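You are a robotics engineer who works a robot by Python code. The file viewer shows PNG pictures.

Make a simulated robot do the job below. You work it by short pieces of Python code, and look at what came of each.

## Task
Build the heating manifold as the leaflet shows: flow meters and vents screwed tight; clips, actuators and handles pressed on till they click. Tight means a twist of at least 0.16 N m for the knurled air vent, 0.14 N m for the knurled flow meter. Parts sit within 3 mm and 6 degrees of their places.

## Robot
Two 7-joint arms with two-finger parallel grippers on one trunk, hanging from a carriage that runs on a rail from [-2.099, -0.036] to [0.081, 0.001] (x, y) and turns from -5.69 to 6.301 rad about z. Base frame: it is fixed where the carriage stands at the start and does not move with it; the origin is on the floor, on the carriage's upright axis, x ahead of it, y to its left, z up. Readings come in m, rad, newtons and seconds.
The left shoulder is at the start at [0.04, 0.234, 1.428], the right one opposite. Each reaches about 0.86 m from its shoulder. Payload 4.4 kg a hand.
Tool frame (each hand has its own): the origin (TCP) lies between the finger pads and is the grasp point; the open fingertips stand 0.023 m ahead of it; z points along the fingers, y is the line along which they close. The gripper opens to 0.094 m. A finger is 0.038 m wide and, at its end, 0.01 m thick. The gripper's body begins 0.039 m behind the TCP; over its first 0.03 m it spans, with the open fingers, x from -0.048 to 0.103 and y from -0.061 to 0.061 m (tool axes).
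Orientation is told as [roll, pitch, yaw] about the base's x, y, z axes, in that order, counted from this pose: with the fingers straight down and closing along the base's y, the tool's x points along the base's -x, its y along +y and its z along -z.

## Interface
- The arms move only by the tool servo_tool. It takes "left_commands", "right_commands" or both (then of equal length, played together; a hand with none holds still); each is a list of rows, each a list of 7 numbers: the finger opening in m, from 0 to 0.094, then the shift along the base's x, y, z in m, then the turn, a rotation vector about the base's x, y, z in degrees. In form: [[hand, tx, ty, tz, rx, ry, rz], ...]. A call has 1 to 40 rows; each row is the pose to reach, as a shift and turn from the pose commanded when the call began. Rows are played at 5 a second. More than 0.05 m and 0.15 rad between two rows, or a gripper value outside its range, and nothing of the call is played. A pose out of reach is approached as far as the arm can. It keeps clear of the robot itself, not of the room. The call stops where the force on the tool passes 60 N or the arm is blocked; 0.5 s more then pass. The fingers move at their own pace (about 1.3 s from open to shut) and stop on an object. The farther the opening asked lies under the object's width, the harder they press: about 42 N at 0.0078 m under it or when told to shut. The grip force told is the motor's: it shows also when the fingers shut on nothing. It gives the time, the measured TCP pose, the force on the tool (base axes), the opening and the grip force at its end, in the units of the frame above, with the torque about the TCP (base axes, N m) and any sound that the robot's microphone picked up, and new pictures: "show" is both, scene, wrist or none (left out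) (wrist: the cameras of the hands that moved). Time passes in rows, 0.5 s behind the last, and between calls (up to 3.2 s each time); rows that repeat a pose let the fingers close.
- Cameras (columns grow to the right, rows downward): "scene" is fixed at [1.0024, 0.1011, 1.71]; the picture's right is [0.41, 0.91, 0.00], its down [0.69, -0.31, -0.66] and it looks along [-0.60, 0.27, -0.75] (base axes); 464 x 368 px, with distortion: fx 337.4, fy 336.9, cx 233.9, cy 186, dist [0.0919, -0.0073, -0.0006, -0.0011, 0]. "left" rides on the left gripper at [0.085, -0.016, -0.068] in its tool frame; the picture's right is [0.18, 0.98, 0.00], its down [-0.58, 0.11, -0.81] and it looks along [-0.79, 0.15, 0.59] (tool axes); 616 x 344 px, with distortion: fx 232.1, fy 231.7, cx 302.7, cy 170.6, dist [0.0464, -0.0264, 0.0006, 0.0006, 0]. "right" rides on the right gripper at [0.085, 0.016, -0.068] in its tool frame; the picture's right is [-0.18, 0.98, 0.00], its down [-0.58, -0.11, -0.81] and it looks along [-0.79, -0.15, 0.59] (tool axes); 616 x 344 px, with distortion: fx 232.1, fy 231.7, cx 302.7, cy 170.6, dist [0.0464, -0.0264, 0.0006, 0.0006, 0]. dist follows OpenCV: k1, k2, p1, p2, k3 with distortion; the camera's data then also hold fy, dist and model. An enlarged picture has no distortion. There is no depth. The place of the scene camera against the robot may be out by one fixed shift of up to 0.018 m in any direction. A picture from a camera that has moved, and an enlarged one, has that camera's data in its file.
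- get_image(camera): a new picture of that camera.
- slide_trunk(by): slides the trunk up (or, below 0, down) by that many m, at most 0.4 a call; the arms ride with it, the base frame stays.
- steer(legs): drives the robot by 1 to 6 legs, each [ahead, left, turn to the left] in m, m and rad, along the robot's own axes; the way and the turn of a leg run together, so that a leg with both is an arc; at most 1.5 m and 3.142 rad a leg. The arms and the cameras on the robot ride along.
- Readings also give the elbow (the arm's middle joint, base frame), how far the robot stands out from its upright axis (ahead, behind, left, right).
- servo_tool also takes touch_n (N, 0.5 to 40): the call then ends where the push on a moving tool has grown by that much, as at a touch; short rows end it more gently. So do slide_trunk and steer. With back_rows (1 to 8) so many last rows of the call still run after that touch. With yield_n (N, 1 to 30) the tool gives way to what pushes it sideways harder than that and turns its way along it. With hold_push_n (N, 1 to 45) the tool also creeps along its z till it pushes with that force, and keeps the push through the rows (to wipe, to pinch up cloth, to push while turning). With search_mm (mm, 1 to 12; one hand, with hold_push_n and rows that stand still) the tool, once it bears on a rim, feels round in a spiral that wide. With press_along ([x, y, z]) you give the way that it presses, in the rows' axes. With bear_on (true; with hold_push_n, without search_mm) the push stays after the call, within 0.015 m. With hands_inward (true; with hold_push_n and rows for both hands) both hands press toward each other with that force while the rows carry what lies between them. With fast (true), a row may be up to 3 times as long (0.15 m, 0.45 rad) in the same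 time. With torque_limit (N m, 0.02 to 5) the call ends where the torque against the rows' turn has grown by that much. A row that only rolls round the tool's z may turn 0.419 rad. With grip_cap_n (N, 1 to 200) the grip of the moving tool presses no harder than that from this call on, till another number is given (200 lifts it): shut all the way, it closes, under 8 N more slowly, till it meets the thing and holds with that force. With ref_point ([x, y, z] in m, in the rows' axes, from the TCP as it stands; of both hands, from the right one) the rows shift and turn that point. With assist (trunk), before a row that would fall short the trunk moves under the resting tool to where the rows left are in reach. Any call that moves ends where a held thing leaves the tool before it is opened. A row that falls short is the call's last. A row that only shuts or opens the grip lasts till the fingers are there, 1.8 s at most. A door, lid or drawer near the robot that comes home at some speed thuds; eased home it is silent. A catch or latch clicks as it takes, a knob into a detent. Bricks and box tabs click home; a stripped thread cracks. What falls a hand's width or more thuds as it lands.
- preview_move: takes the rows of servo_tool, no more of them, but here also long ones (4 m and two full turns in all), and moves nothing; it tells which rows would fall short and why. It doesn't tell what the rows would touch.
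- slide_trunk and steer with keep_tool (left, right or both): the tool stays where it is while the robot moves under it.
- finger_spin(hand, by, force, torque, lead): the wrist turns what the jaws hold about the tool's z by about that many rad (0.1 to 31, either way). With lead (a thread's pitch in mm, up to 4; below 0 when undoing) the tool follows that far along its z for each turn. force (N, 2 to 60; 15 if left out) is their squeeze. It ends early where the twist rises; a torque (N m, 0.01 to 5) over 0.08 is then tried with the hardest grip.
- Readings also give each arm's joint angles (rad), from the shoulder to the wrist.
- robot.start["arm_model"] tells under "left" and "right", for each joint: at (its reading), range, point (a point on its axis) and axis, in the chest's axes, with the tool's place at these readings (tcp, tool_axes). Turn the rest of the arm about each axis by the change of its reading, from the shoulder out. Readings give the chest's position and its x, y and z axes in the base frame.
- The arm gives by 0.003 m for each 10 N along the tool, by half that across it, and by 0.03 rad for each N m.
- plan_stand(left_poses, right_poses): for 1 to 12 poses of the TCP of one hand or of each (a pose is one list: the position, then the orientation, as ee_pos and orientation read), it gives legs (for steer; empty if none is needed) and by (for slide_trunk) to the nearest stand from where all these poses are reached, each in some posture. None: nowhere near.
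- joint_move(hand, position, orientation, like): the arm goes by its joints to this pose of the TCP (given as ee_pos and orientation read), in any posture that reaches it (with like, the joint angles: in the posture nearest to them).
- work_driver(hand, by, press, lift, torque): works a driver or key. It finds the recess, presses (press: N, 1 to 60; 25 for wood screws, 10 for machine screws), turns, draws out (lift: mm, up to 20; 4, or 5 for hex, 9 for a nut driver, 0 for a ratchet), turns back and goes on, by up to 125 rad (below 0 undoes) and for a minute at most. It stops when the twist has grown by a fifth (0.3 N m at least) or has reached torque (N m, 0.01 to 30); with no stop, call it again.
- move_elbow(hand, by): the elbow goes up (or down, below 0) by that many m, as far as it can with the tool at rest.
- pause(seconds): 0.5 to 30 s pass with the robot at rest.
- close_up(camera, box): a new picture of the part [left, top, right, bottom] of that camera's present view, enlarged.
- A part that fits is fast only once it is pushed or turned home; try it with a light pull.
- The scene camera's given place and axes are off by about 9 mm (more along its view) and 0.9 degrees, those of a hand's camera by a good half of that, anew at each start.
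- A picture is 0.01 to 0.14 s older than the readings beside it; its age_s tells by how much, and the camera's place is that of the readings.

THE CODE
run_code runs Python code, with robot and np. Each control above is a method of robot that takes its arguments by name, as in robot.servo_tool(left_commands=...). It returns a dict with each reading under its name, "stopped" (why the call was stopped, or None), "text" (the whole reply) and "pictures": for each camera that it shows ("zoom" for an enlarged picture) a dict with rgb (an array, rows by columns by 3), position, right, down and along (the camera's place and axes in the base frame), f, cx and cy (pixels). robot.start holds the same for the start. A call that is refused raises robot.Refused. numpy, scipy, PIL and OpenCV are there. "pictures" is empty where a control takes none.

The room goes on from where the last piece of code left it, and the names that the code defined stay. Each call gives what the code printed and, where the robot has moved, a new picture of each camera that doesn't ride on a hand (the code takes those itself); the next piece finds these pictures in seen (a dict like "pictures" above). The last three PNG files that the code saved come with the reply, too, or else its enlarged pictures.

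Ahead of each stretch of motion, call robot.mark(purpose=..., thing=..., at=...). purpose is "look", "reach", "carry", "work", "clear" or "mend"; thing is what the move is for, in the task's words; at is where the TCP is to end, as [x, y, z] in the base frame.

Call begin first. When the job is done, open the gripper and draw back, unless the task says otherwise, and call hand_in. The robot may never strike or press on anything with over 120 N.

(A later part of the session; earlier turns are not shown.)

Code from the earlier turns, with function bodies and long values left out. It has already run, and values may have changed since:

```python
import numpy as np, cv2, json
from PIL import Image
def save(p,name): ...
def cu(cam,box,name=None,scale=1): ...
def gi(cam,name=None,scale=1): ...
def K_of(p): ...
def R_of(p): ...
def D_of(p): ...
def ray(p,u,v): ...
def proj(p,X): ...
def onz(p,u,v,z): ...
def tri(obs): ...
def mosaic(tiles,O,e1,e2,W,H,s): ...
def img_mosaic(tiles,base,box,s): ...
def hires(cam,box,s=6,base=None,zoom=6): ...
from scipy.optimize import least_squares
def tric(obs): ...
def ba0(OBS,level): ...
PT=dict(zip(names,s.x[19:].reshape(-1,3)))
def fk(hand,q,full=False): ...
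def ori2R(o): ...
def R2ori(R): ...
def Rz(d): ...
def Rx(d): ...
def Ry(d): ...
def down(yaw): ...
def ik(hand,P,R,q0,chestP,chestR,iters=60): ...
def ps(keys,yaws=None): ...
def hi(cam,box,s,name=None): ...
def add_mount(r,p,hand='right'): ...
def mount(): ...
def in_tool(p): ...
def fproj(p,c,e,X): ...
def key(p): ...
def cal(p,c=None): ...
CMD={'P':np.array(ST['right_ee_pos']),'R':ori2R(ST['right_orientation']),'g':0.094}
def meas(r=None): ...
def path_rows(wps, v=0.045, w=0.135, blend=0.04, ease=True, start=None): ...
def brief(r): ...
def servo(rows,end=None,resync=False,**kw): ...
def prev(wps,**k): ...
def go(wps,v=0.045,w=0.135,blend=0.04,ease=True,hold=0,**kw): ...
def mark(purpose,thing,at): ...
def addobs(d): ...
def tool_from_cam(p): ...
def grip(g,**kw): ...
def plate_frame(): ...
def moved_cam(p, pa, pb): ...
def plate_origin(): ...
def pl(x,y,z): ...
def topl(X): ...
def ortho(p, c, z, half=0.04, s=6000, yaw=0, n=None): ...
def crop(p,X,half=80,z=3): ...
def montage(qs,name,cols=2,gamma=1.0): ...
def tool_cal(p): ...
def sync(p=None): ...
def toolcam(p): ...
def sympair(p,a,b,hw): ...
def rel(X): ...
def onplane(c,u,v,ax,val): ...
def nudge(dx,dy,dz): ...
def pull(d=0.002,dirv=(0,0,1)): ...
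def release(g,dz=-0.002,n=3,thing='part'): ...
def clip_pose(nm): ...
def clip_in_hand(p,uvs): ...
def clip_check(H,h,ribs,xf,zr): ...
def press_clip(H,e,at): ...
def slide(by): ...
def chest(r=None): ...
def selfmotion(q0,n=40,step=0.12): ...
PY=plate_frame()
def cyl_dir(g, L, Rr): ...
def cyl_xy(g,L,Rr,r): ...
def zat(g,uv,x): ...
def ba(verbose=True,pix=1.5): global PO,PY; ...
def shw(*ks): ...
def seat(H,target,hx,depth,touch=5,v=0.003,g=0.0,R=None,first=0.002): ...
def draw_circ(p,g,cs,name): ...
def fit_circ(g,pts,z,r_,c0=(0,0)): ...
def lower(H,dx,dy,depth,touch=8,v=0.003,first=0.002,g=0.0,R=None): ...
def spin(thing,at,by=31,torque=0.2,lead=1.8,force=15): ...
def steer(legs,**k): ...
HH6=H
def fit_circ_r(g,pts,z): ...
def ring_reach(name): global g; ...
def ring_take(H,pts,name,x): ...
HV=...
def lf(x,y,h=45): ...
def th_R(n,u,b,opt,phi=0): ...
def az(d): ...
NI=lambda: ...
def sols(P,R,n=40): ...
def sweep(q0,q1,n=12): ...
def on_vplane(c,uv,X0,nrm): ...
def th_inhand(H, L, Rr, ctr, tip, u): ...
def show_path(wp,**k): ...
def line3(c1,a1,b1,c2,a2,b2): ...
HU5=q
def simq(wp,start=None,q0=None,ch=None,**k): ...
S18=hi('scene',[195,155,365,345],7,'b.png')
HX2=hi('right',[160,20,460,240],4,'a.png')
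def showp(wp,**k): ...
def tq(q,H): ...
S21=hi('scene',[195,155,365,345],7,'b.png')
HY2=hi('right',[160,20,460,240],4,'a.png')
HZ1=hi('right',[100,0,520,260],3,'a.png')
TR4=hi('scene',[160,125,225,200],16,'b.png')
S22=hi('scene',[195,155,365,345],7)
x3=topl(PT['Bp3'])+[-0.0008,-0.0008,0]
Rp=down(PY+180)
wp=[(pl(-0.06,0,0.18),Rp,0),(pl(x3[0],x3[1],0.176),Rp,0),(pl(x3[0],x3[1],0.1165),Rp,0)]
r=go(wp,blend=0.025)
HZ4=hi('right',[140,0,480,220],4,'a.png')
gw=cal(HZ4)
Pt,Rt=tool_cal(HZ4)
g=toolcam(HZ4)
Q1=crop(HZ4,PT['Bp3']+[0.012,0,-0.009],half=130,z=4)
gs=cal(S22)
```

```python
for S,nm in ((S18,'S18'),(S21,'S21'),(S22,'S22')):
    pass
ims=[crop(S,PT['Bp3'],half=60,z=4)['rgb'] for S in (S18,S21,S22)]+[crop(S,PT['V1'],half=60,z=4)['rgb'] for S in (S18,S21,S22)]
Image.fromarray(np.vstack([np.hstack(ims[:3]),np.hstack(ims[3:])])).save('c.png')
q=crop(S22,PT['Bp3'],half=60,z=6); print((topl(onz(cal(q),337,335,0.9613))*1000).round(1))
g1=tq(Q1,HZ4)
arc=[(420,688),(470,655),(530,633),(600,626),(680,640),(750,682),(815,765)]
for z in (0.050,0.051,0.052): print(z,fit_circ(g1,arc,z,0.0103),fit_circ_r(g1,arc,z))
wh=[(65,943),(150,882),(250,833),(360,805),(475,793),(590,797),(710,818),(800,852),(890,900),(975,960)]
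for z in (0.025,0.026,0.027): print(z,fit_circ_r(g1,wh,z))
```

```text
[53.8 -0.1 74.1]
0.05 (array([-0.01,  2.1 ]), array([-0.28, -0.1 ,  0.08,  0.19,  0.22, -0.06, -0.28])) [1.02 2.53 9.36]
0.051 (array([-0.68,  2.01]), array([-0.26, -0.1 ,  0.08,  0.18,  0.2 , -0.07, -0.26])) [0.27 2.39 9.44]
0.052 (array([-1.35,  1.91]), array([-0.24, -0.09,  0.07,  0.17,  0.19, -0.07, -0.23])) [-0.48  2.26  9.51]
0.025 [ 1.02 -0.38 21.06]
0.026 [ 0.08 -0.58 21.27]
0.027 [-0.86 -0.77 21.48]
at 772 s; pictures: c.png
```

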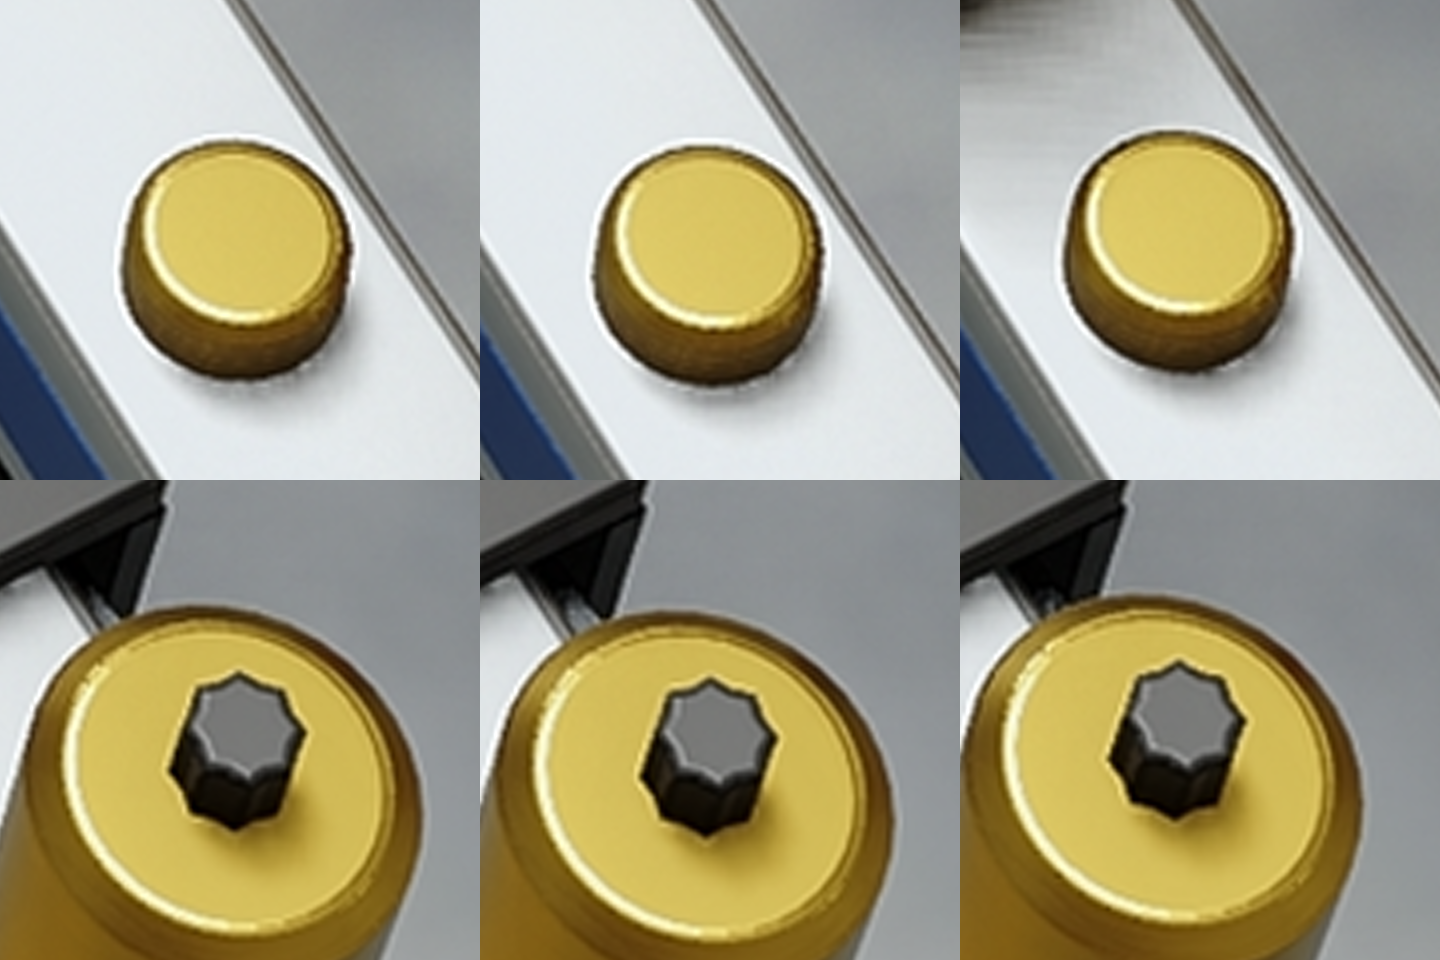

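```python
mark('work','actuator',pl(0.054,-0.0003,0.101))
r=lower(HZ4,-0.0006,-0.0024,0.027,touch=22,v=0.003,first=0.0025,R=down(PY+180))
HZ5=hi('right',[140,0,480,220],4,'a.png')
```

```text
t=774.4 P=[0.6827 0.3611 0.9879] rpy=[   0.     0.  -176.6] F=[-2.0, 2.9, -0.7] T=[-0.01, -0.07, -0.04] open=0.0408 gf=42.0 q=[0.417, 1.466, -1.203, 1.477, 1.531, -0.784, -1.539] cz=1.4391 | right joints allow a turn about the tool's z of: [4.538, -1.396] / heard: snap / stopped in row 11 (right hand): the force on the tool changed by as much as was asked; the commanded pose now lies on the row's line, as far along as the tool got
   off cmd mm [0. 0. 0.] deg [0. 0. 0.]
[ 52.2  -2.2 100.7]
at 774 s; pictures: scene, a.png
```

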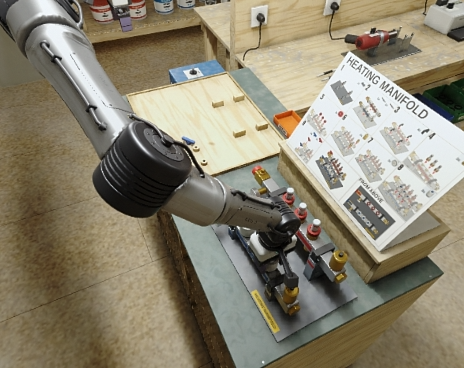

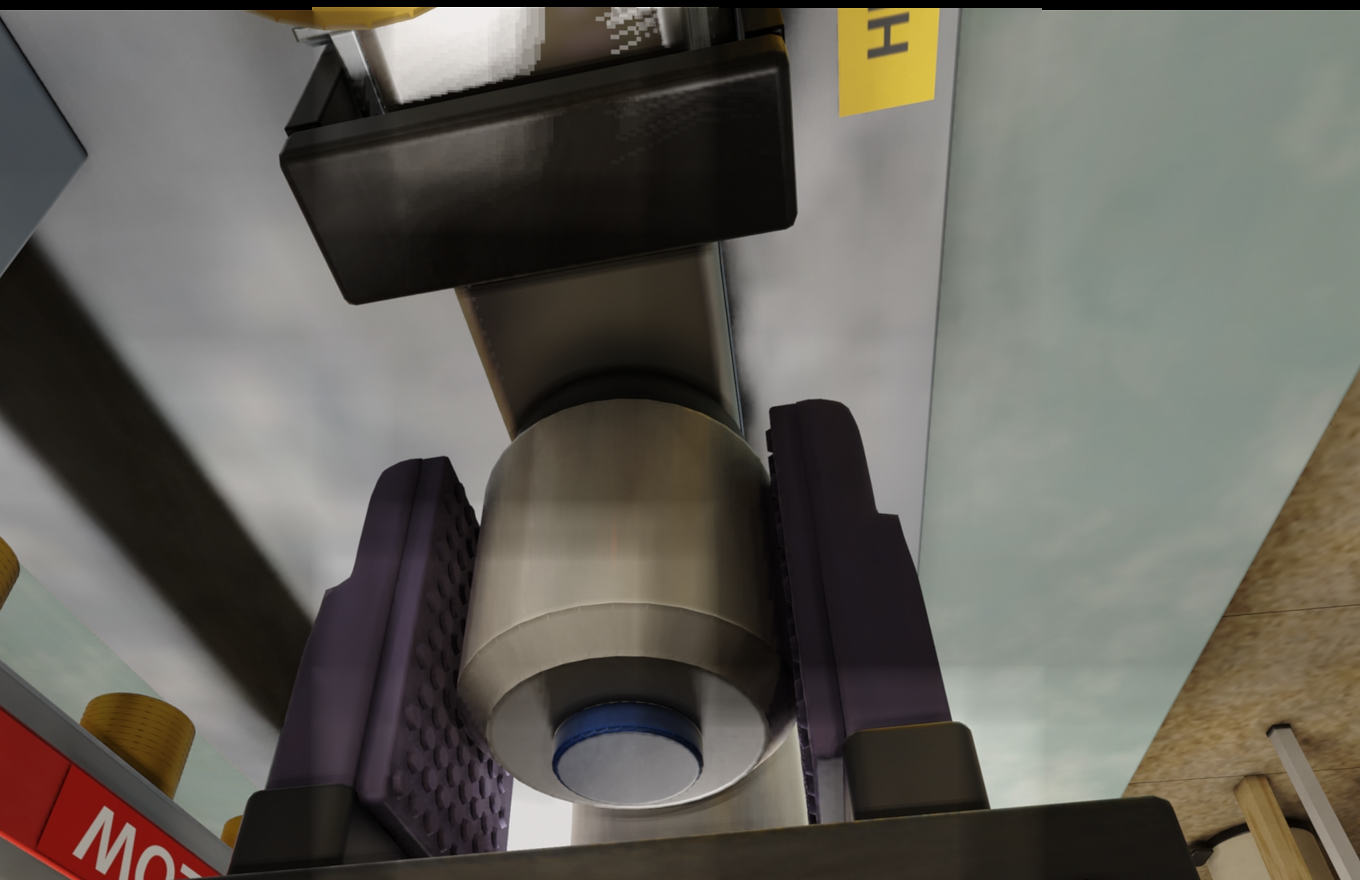

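```python
addobs({'Y1':[(HZ5,935,99)],'Y2':[(HZ5,840,117)],'R2a':[(HZ5,88,155)]})
ba(); Pt,Rt=tool_cal(HZ5); print((topl(Pt)*1000).round(1),np.degrees(R2ori(Rt)))
sync(HZ5)
r=servo([[0,0.0003,0.0003,0.002,0,0,0]]+[[0,0.0005,0.0004,0.003,0,0,0]]*3)
```

```text
right [  1.   -1.  -10.3] [-0.1   0.54  0.03] cost 146.7 rms 0.86 PY 3.42 PO [0.6305 0.3603 0.8872]
  big standc right 1405 447 [-0.7  6. ]
[ 53.   -0.5 100.6] [-4.23430831e-02 -8.08333995e-02 -1.76706948e+02]
t=775.3 P=[0.6831 0.361  0.9879] rpy=[-1.000e-01 -1.000e-01 -1.766e+02] F=[-3.5, 2.5, -2.9] T=[0.01, -0.02, -0.04] open=0.0408 gf=41.5 q=[0.417, 1.466, -1.201, 1.473, 1.534, -0.784, -1.543] cz=1.4393 | right_mean force: [-3.51, 2.97, -3.63] / right joints allow a turn about the tool's z of: [4.538, -1.396]
   off cmd mm [-0.5 -1.7 -3. ] deg [0.09 0.08 0.06]
at 775 s; pictures: scene
```

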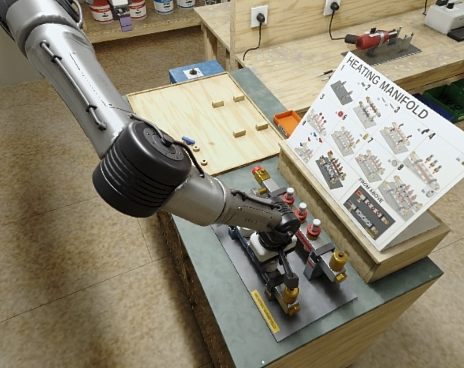

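```python
r=servo([[0,-0.0002,0.0002,0.0011,0,0,0]]*3)
ims=[]
for H_,X_ in ((HX2,[0.11,0.35,0.905]),(HY2,[0.11,0.35,0.905]),(HZ1,[0.11,0.35,0.905]),(TR4,[0.11,0.35,0.905]),(TR4,[0.31,0.29,0.895]),(HV,[0.31,0.29,0.895])):
    print(proj(cal(H_),X_).round(0),H_['rgb'].shape)
save(HV,'a.png'); save(HH6,'b.png')
```

```text
t=776.0 P=[0.6831 0.361  0.9879] rpy=[-1.000e-01 -1.000e-01 -1.765e+02] F=[-1.5, 2.2, -6.4] T=[0.06, -0.09, -0.04] open=0.0408 gf=41.8 q=[0.417, 1.466, -1.201, 1.473, 1.534, -0.784, -1.543] cz=1.4393 | right_mean force: [-2.03, 3.13, -6.06] / right joints allow a turn about the tool's z of: [4.538, -1.396]
   off cmd mm [-0.3 -1.9 -4.1] deg [0.09 0.08 0.18]
[[1051.  611.]] (880, 1200, 3)
[[126. 715.]] (880, 1200, 3)
[[878. 300.]] (779, 1260, 3)
[[462. 248.]] (1200, 1040, 3)
[[512. 972.]] (1200, 1040, 3)
[[242. 323.]] (880, 1400, 3)
at 776 s; pictures: scene, a.png, b.png
```

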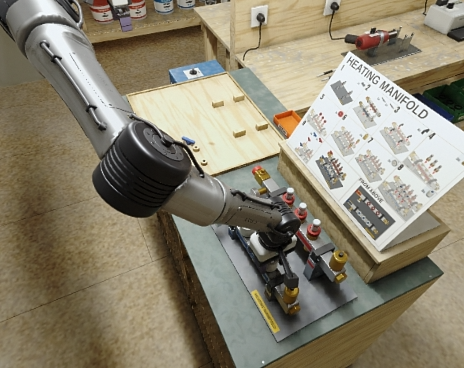

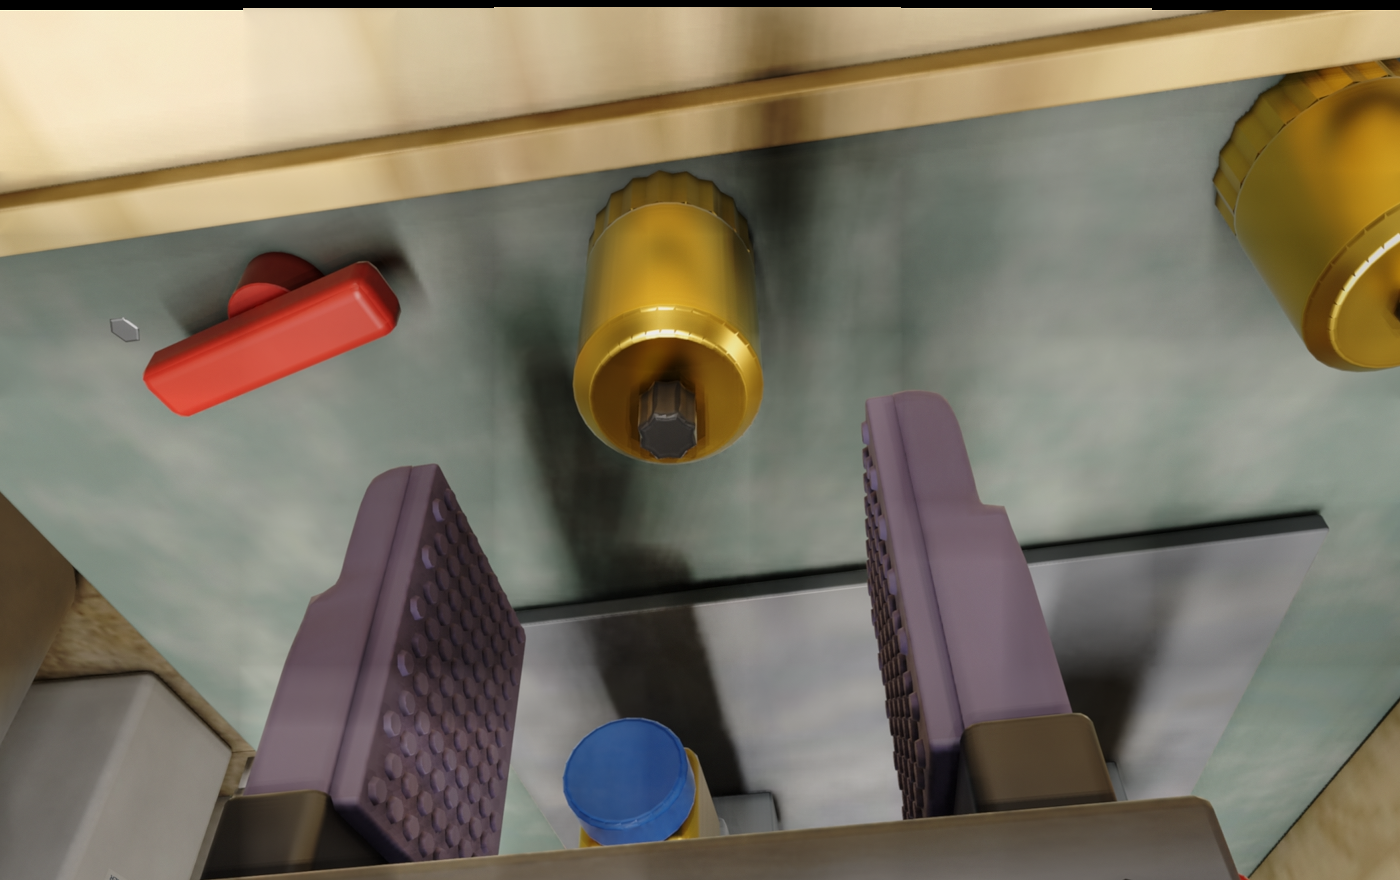

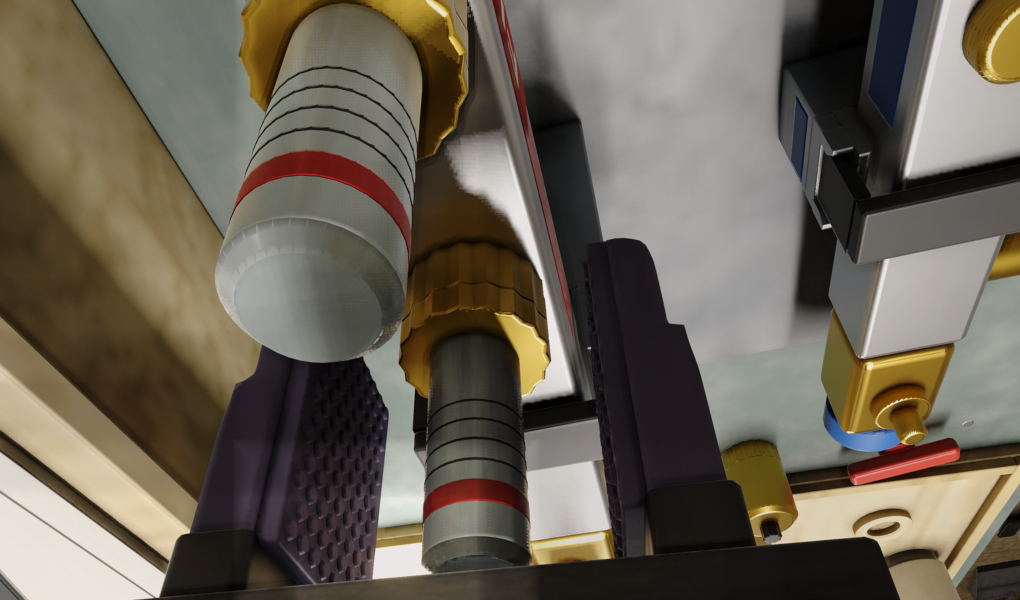

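```python
a,ra=tric([(TR4,429,1022),(HV,167,397)]); b,rb=tric([(TR4,634,899),(HV,369,309)])
print(a.round(4),b.round(4),ra,rb,(a+b)/2,np.linalg.norm(a-b),np.degrees(np.arctan2(*(b-a)[1::-1])))
c,rc=tric([(TR4,365,192),(HX2,981,705)]); d,rd=tric([(TR4,540,266),(HX2,1101,527)])
print(c.round(4),d.round(4),rc,rd,(c+d)/2,np.linalg.norm(c-d),np.degrees(np.arctan2(*(d-c)[1::-1])))
HRED=(a+b)/2; HBLU=(c+d)/2; AZR=np.degrees(np.arctan2(*(b-a)[1::-1])); AZB=np.degrees(np.arctan2(*(d-c)[1::-1]))
def draw_handle(p,C,az,zb,L=0.056,W=0.012,Hh=0.009,rh=0.009,hh=0.009):
    g=cal(p); im=p['rgb'].copy(); Rm=Rz(az)
    cs=np.array([[sx*L/2,sy*W/2,sz] for sz in (0,-Hh) for sx,sy in ((1,1),(1,-1),(-1,-1),(-1,1))])@Rm.T+C
    uv=proj(g,cs)
    for i,j in [(0,1),(1,2),(2,3),(3,0),(4,5),(5,6),(6,7),(7,4),(0,4),(1,5),(2,6),(3,7)]:
        cv2.line(im,tuple(np.round(uv[i]).astype(int).tolist()),tuple(np.round(uv[j]).astype(int).tolist()),(0,255,0),1)
    th=np.linspace(0,2*np.pi,60)
    for z in (zb,zb+hh):
        for u,v in proj(g,np.c_[C[0]+rh*np.cos(th),C[1]+rh*np.sin(th),z+0*th]): cv2.circle(im,(int(u),int(v)),1,(255,255,0),-1)
    q=dict(p); q['rgb']=im; return q
ims=[crop(draw_handle(p,C,az,zb),C-[0,0,0.008],half=h,z=480/(2*h))['rgb'] for p,C,az,zb,h in [(TR4,HRED,AZR,0.879,150),(HV,HRED,AZR,0.879,150),(TR4,HBLU,AZB,0.889,150),(HX2,HBLU,AZB,0.889,150),(HY2,HBLU,AZB,0.889,150),(HZ1,HBLU,AZB,0.889,100)]]
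Image.fromarray(np.vstack([np.hstack(ims[:3]),np.hstack(ims[3:])])).save('a.png')
# stems
s1,rs=tric([(S18,216,281),(HU5,92,73),(HH6,912,436)]); print('blue stem',(topl(s1)*1000).round(1),rs)
ims=[crop(S,X,half=50,z=5)['rgb'] for S,X in ((S18,s1),(S22,s1),(S22,pl(-0.185,0.12,0.132)))]
Image.fromarray(np.hstack(ims)).save('b.png')
```

```text
[0.3206 0.2696 0.9   ] [0.3066 0.3178 0.9009] [0.00044383 0.00044383] [3.5498878e-05 3.5498878e-05] [0.31356375 0.29371189 0.90047427] 0.05013671717520522 106.2231104395758
[0.0856 0.3355 0.9069] [0.1258 0.3637 0.9063] [0.00032514 0.00032514] [0.0012397 0.0012397] [0.10570042 0.34960502 0.90662038] 0.049009103029438256 35.029755445339745
blue stem [-182.8    0.5   83.2] [6.53628118e-04 6.11729437e-04 7.20157942e-05]
at 776 s; pictures: a.png, b.png
```

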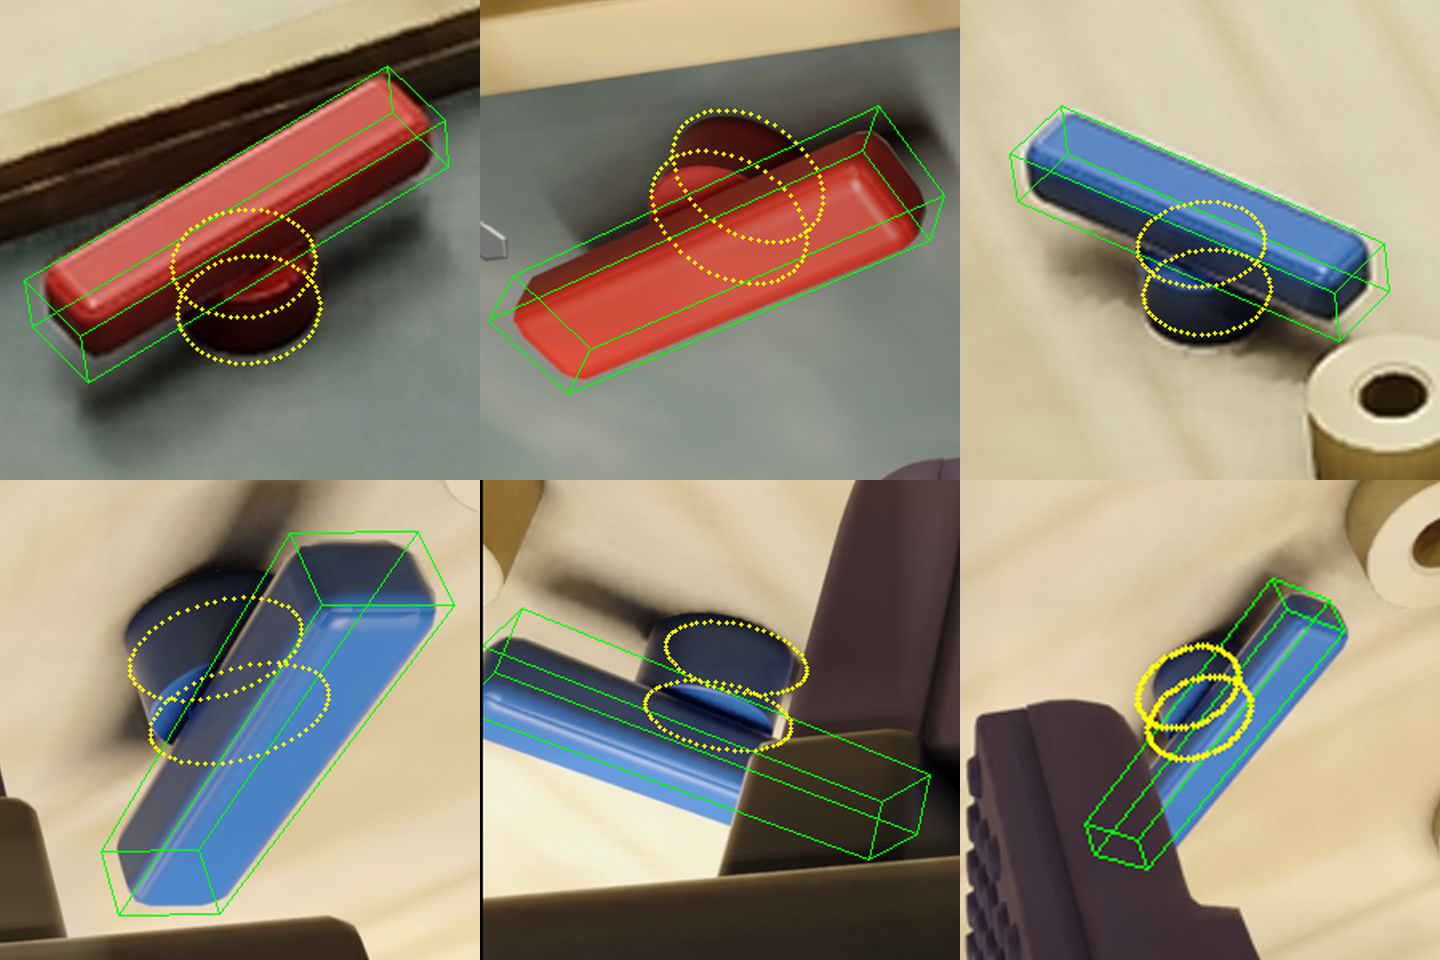

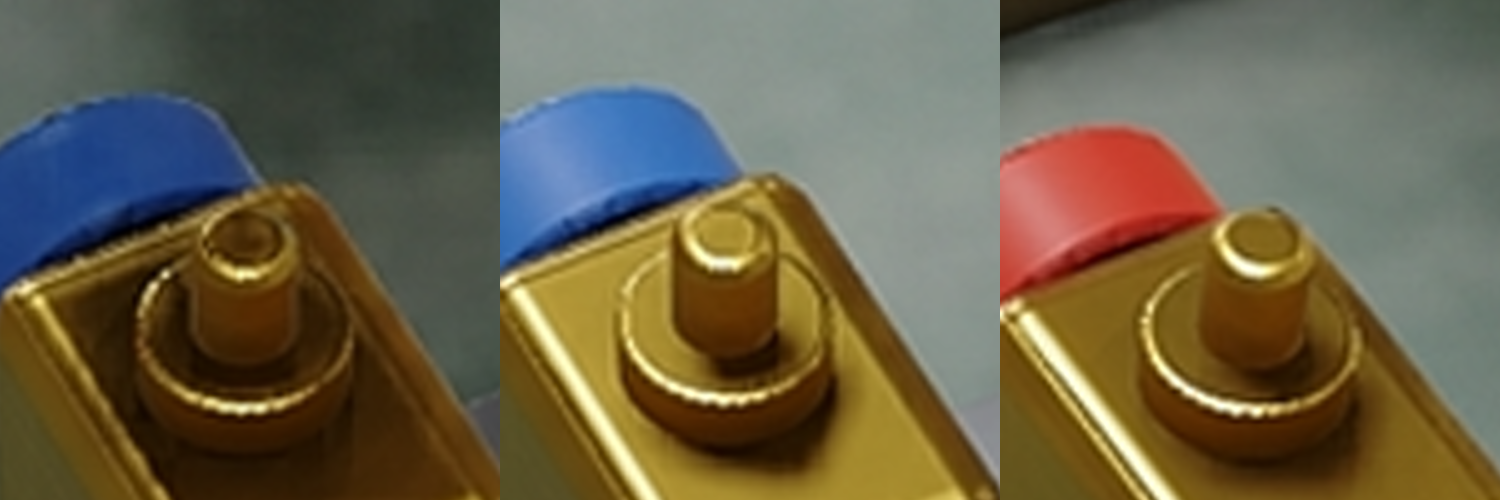

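```python
def line3(p1,a1,b1,p2,a2,b2,ys):
    g1,g2=cal(p1),cal(p2)
    n1=np.cross(ray(g1,*a1),ray(g1,*b1)); n2=np.cross(ray(g2,*a2),ray(g2,*b2))
    return [np.linalg.solve(np.array([n1,n2,[0,1,0]]),[n1@g1['position'],n2@g2['position'],y]).round(4) for y in ys]
q=crop(TR4,[0.29,0.29,0.893],half=200,z=3); save(q,'a.png'); QA=q
q=crop(HV,[0.295,0.30,0.893],half=200,z=3); save(q,'b.png'); QB=q
print(line3(TR4,(190,1012),(1040,722),HV,(0,256),(1290,74),[0.27,0.32]))
print(line3(TR4,(185,980),(1040,695),HV,(0,210),(1400,20),[0.27,0.32]))
```

```text
[array([0.2924, 0.27  , 0.8942]), array([0.2913, 0.32  , 0.8948])]
[array([0.2847, 0.27  , 0.8948]), array([0.2841, 0.32  , 0.8955])]
at 776 s; pictures: a.png, b.png
```

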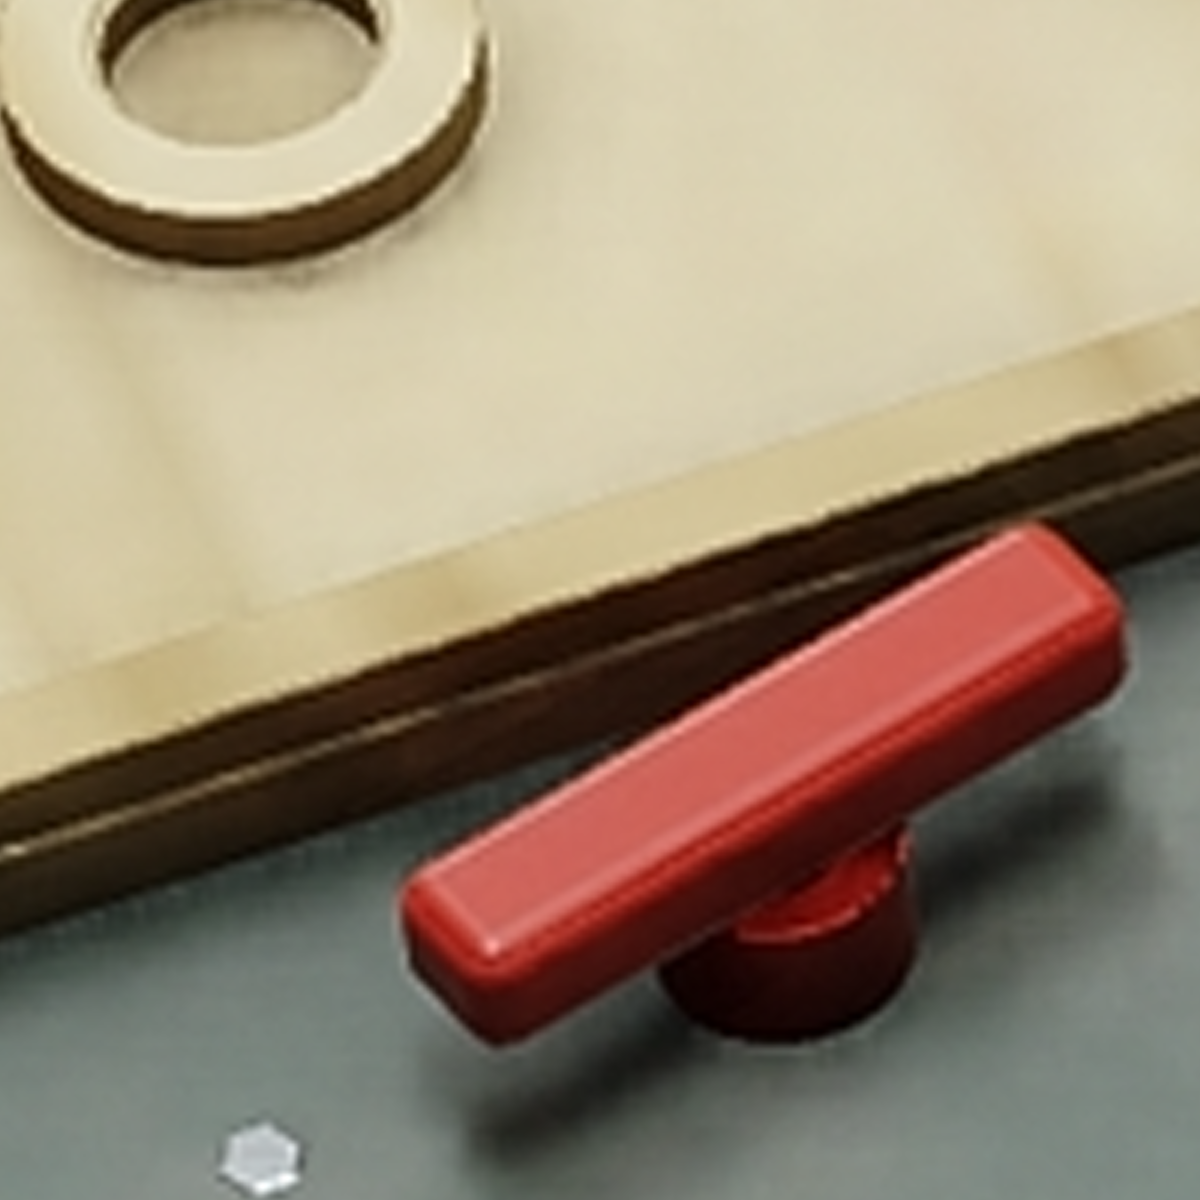

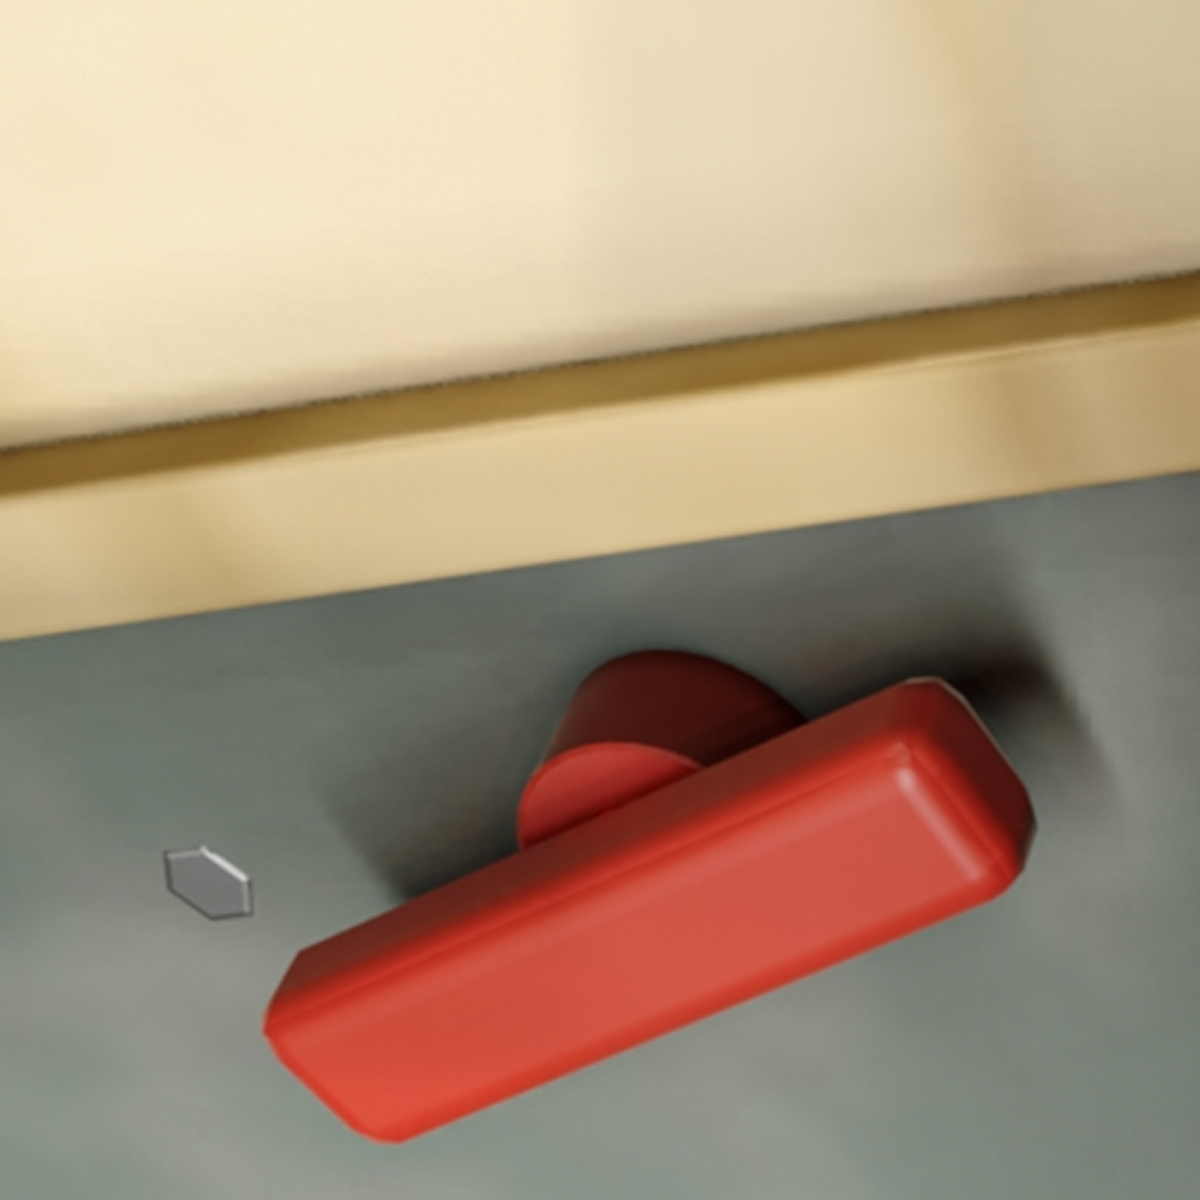

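```python
def hmask(p,col,X,half):
    im=p['rgb'].astype(float); R_,G_,B_=im[...,0],im[...,1],im[...,2]
    if col=='red': m=(R_-G_)/(R_+G_+B_+20)>0.17; m&=(G_-B_)<0.25*R_+4
    else: m=(B_-R_)/(R_+G_+B_+20)>0.05; m&=G_>=R_-2
    u,v=X; box=np.zeros_like(m); box[max(0,int(v-half)):int(v+half),max(0,int(u-half)):int(u+half)]=1
    m=cv2.morphologyEx((m&box).astype(np.uint8),cv2.MORPH_CLOSE,np.ones((5,5),np.uint8))
    m=cv2.morphologyEx(m,cv2.MORPH_OPEN,np.ones((3,3),np.uint8))
    cs,_=cv2.findContours(m,cv2.RETR_EXTERNAL,cv2.CHAIN_APPROX_NONE)
    c=max(cs,key=cv2.contourArea)[:,0,:].astype(float); return c[::6]
_s=np.array([[np.cos(a)*np.cos(b),np.sin(a)*np.cos(b),np.sin(b)] for a in np.linspace(0,np.pi/2,4) for b in np.linspace(0,np.pi/2,4)])
def hmodel(dim):
    L,W,Hh,rr,rh,h0,h1=dim   # lever size, edge radius, hub radius, hub top and bottom under the lever's top
    pts=np.vstack([((np.array([L,W,Hh])/2-rr)+rr*_s)*[sx,sy,sz] for sx in(1,-1) for sy in(1,-1) for sz in(1,-1)])-[0,0,Hh/2]
    th=np.linspace(0,2*np.pi,40,endpoint=False)
    hub=np.vstack([np.c_[rh*np.cos(th),rh*np.sin(th),-h+0*th] for h in(h0,h1)])
    return pts,hub
def hpolys(g,C,Rm,dim):
    return [cv2.convexHull(proj(g,m@Rm.T+C).astype(np.float32)) for m in hmodel(dim)]
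def polyd(poly,pts):
    P=poly[:,0,:].astype(float); Q=np.roll(P,-1,0); e=Q-P; n=np.c_[e[:,1],-e[:,0]]; n/=np.linalg.norm(n,axis=1)[:,None]+1e-12
    if ((P.mean(0)-P)*n).sum(1).mean()>0: n=-n
    return ((pts[:,None,:]-P[None])*n[None]).sum(2).max(1)
def hres(g,c,C,Rm,dim):
    a,b=hpolys(g,C,Rm,dim); return np.minimum(polyd(a,c),polyd(b,c))+0.4
def hdraw(p,g,C,Rm,dim,c=None,half=160):
    im=p['rgb'].copy()
    for pl_ in hpolys(g,C,Rm,dim): cv2.polylines(im,[np.round(pl_).astype(np.int32)],True,(0,255,0),1)
    if c is not None:
        for u,v in c: cv2.circle(im,(int(u),int(v)),1,(255,255,0),-1)
    u,v=proj(g,C)[0]; M=np.array([[1,0,half-u],[0,1,half-v]],float)*(240/half)
    return cv2.warpAffine(im,M,(480,480),flags=cv2.INTER_CUBIC)
V=[(TR4,hmask(TR4,'red',(535,970),150),0),(HV,hmask(HV,'red',(270,335),150),0),(TR4,hmask(TR4,'blue',(455,250),130),1),(HX2,hmask(HX2,'blue',(1040,595),118),1)]
def un(x):
    dim=x[:7]/1000; Cs=[x[7:10]/1000,x[11:14]/1000]; Rs=[Rz(x[10]),Rz(x[14])]; return dim,Cs,Rs
def f(x):
    dim,Cs,Rs=un(x); o=[]
    for p,c,i in V:
        g=cal(p)
        if p is HX2: g=dict(g); g['position']=g['position']+x[15:18]/1000
        o.append(hres(g,c,Cs[i],Rs[i],dim))
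    return np.r_[np.concatenate(o),x[15:18]/0.7]
x0=np.r_[52,12,9,2,8.3,11,21,HRED*1000,AZR,HBLU*1000+[1,0,1],AZB,0,0,0]
s=least_squares(f,x0,loss='soft_l1',f_scale=1.0,diff_step=None,x_scale=1.0,jac=lambda x:np.array([(f(x+d)-f(x-d))/0.1 for d in np.eye(len(x))*0.05]).T)
print(s.x.round(2),np.median(np.abs(s.fun)))
dim,Cs,Rs=un(s.x)
Image.fromarray(np.hstack([hdraw(p,cal(p),Cs[i],Rs[i],dim,c) for p,c,i in V])).save('a.png')
```

```text
[ 52.36   9.61   9.27  -0.     7.94   9.51  23.41 311.3  295.13 905.5
 104.62 100.23 350.4  903.99  34.78  -4.69   3.87  -0.98] 2.773933827362076
at 776 s; pictures: a.png
```

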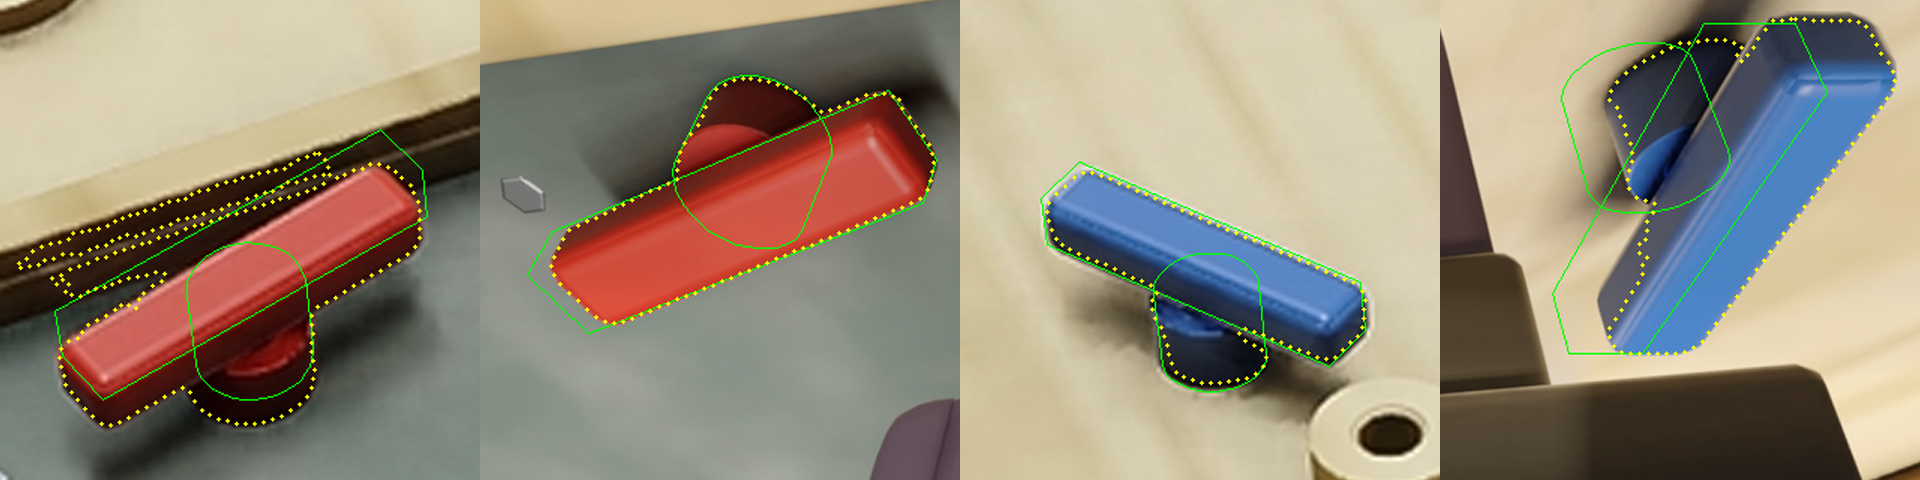

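```python
cA=np.array([(402,905),(412,888),(600,772),(800,650),(1015,527),(1040,522),(1100,572),(1122,605),(1127,660),(1115,690),(1020,752),(913,860),(917,935),(895,995),(850,1028),(790,1043),(720,1028),(675,997),(600,998),(510,1047),(485,1045),(425,995),(408,965)],float)
cB=np.array([(265,1028),(272,1000),(298,953),(400,905),(517,815),(530,775),(575,693),(610,662),(660,650),(720,662),(770,688),(905,680),(935,678),(965,700),(1020,780),(1036,825),(1022,872),(995,900),(800,980),(600,1062),(405,1141),(375,1138),(350,1122),(280,1058)],float)
cC=np.array([(1046,487),(1060,483),(1112,482),(1125,490),(1139,515),(1138,535),(1075,622),(1012,703),(1000,708),(960,708),(950,700),(942,668),(962,595),(948,550),(950,532),(970,511),(1000,499),(1030,499)],float)
V=[(QA,cA,0,0.5,-0.4),(QB,cB,0,0.5,-0.4),(TR4,hmask(TR4,'blue',(455,250),130)[::3],1,1,1.0),(HX2,cC,1,1,-0.4)]
def f(x):
    dim,Cs,Rs=un(x); o=[]
    for p,c,i,w,b in V:
        g=cal(p)
        if p is HX2: g=dict(g); g['position']=g['position']+x[15:18]/1000
        o.append(w*(hres(g,c,Cs[i],Rs[i],dim)+b))
    return np.r_[np.concatenate(o),x[15:18]/0.7]
x0=np.r_[52,12,9,2,8.3,11,21,HRED*1000,AZR,HBLU*1000+[1,0,1],AZB,0,0,0]
def njac(f,h=0.03): return lambda x:np.array([(f(x+d)-f(x-d))/(2*h) for d in np.eye(len(x))*h]).T
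s=least_squares(f,x0,loss='soft_l1',f_scale=1.0,jac=njac(f))
print(s.x.round(2),np.median(np.abs(s.fun)))
dim,Cs,Rs=un(s.x); DIM=dim
Image.fromarray(np.hstack([hdraw(p,cal(p),Cs[i],Rs[i],dim,c,half=160/w**1.5) for p,c,i,w,b in V])).save('a.png')
```

```text
[ 5.3820e+01  1.1850e+01  1.0240e+01  3.0500e+00  8.7700e+00  9.9100e+00
  2.1700e+01  3.1342e+02  2.9416e+02  9.0191e+02  1.0581e+02  1.0574e+02
  3.4940e+02  9.0909e+02  3.5080e+01 -1.6400e+00 -2.8400e+00  1.5000e-01] 0.6450479469266102
at 776 s; pictures: a.png
```

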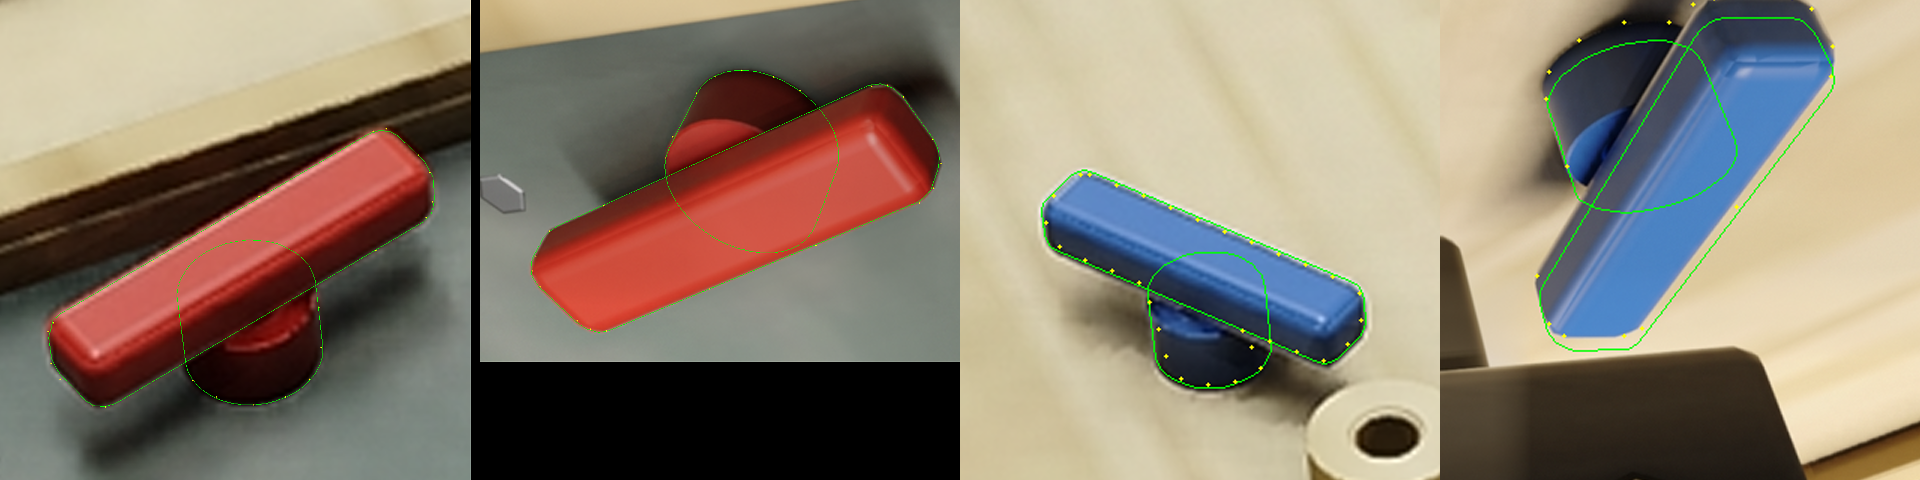

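```python
HBLU=np.array([0.1065,0.350,0.909]); AZB=35.1; HRED=np.array([0.3134,0.2942,0.9019]); AZR=105.8
mark('clear','actuator',CMD['P']+[0,0,0.05])
r=servo([[0.066,0,-0.0003,-0.004,0,0,0]]*2)
P0=CMD['P']; Rf=down(AZB+180); B=HBLU
wp=[(P0+[0,0,0.065],None,0.066),([0.45,0.355,1.045],down(195),0.066),([B[0]+0.05,B[1],1.0],Rf,0.036),([B[0],B[1],0.96],Rf,0.036),([B[0],B[1],0.9225],Rf,0.036)]
pr=prev(wp,blend=0.03); showp(wp,blend=0.03)
```

```text
t=777.0 P=[0.6847 0.3596 0.9874] rpy=[-1.000e-01  1.000e-01 -1.768e+02] F=[-0.3, 0.3, -0.2] T=[0.0, 0.02, 0.01] open=0.0659 gf=0.0 q=[0.414, 1.464, -1.201, 1.468, 1.538, -0.778, -1.546] cz=1.4393 | right joints allow a turn about the tool's z of: [4.538, -1.396]
   off cmd mm [ 1.3 -3.  -0.6] deg [ 0.1  -0.09 -0.17]
18 every row is in reach
[0.683 0.363 1.003] [ 53.  -1. 116.]
[0.683 0.363 1.032] [ 52.  -1. 145.]
[0.65  0.362 1.052] [ 20.   0. 165.]
[0.608 0.36  1.05 ] [-23.   1. 163.]
[0.566 0.359 1.049] [-65.   2. 162.]
[0.523 0.357 1.048] [-107.    4.  160.]
[0.481 0.356 1.046] [-149.    5.  159.]
[0.439 0.355 1.043] [-192.    6.  156.]
[0.397 0.354 1.037] [-233.    8.  150.]
[0.355 0.353 1.03 ] [-275.   10.  143.]
[0.313 0.353 1.024] [-317.   11.  137.]
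[0.272 0.352 1.018] [-359.   13.  130.]
[0.23  0.351 1.011] [-401.   15.  124.]
[0.188 0.351 1.005] [-442.   17.  118.]
[0.148 0.35  0.991] [-482.   19.  104.]
[0.116 0.35  0.965] [-515.   20.   77.]
[0.107 0.35  0.937] [-524.   21.   50.]
[0.107 0.35  0.922] [-524.   21.   35.]
at 777 s; pictures: scene
```

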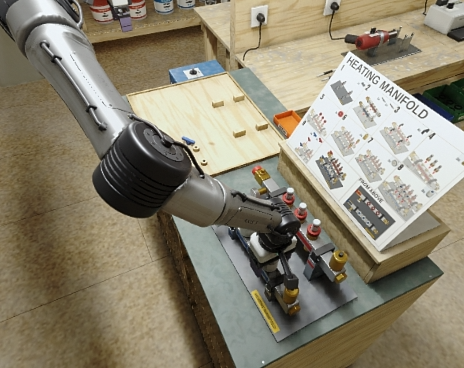

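```python
mark('reach','blue handle',[B[0],B[1],0.9225])
r=go(wp,blend=0.03)
HE=hi('right',[200,40,400,220],5,'a.png'); add_mount(r,HE)
S24=hi('scene',[195,155,365,345],7,'b.png')
```

```text
t=781.1 P=[0.1076 0.3492 0.9211] rpy=[-2.000e-01 -1.000e-01 -1.452e+02] F=[-0.5, -0.6, 0.2] T=[0.0, -0.04, 0.01] open=0.0357 gf=0.0 q=[0.564, 0.429, -1.386, 1.745, 0.635, -1.457, -0.812] cz=1.4396 | right joints allow a turn about the tool's z of: [3.84, -2.967]
   off cmd mm [ 1.1 -0.8 -1.4] deg [ 0.08  0.19 -0.29]
at 781 s; pictures: scene, a.png, b.png
```

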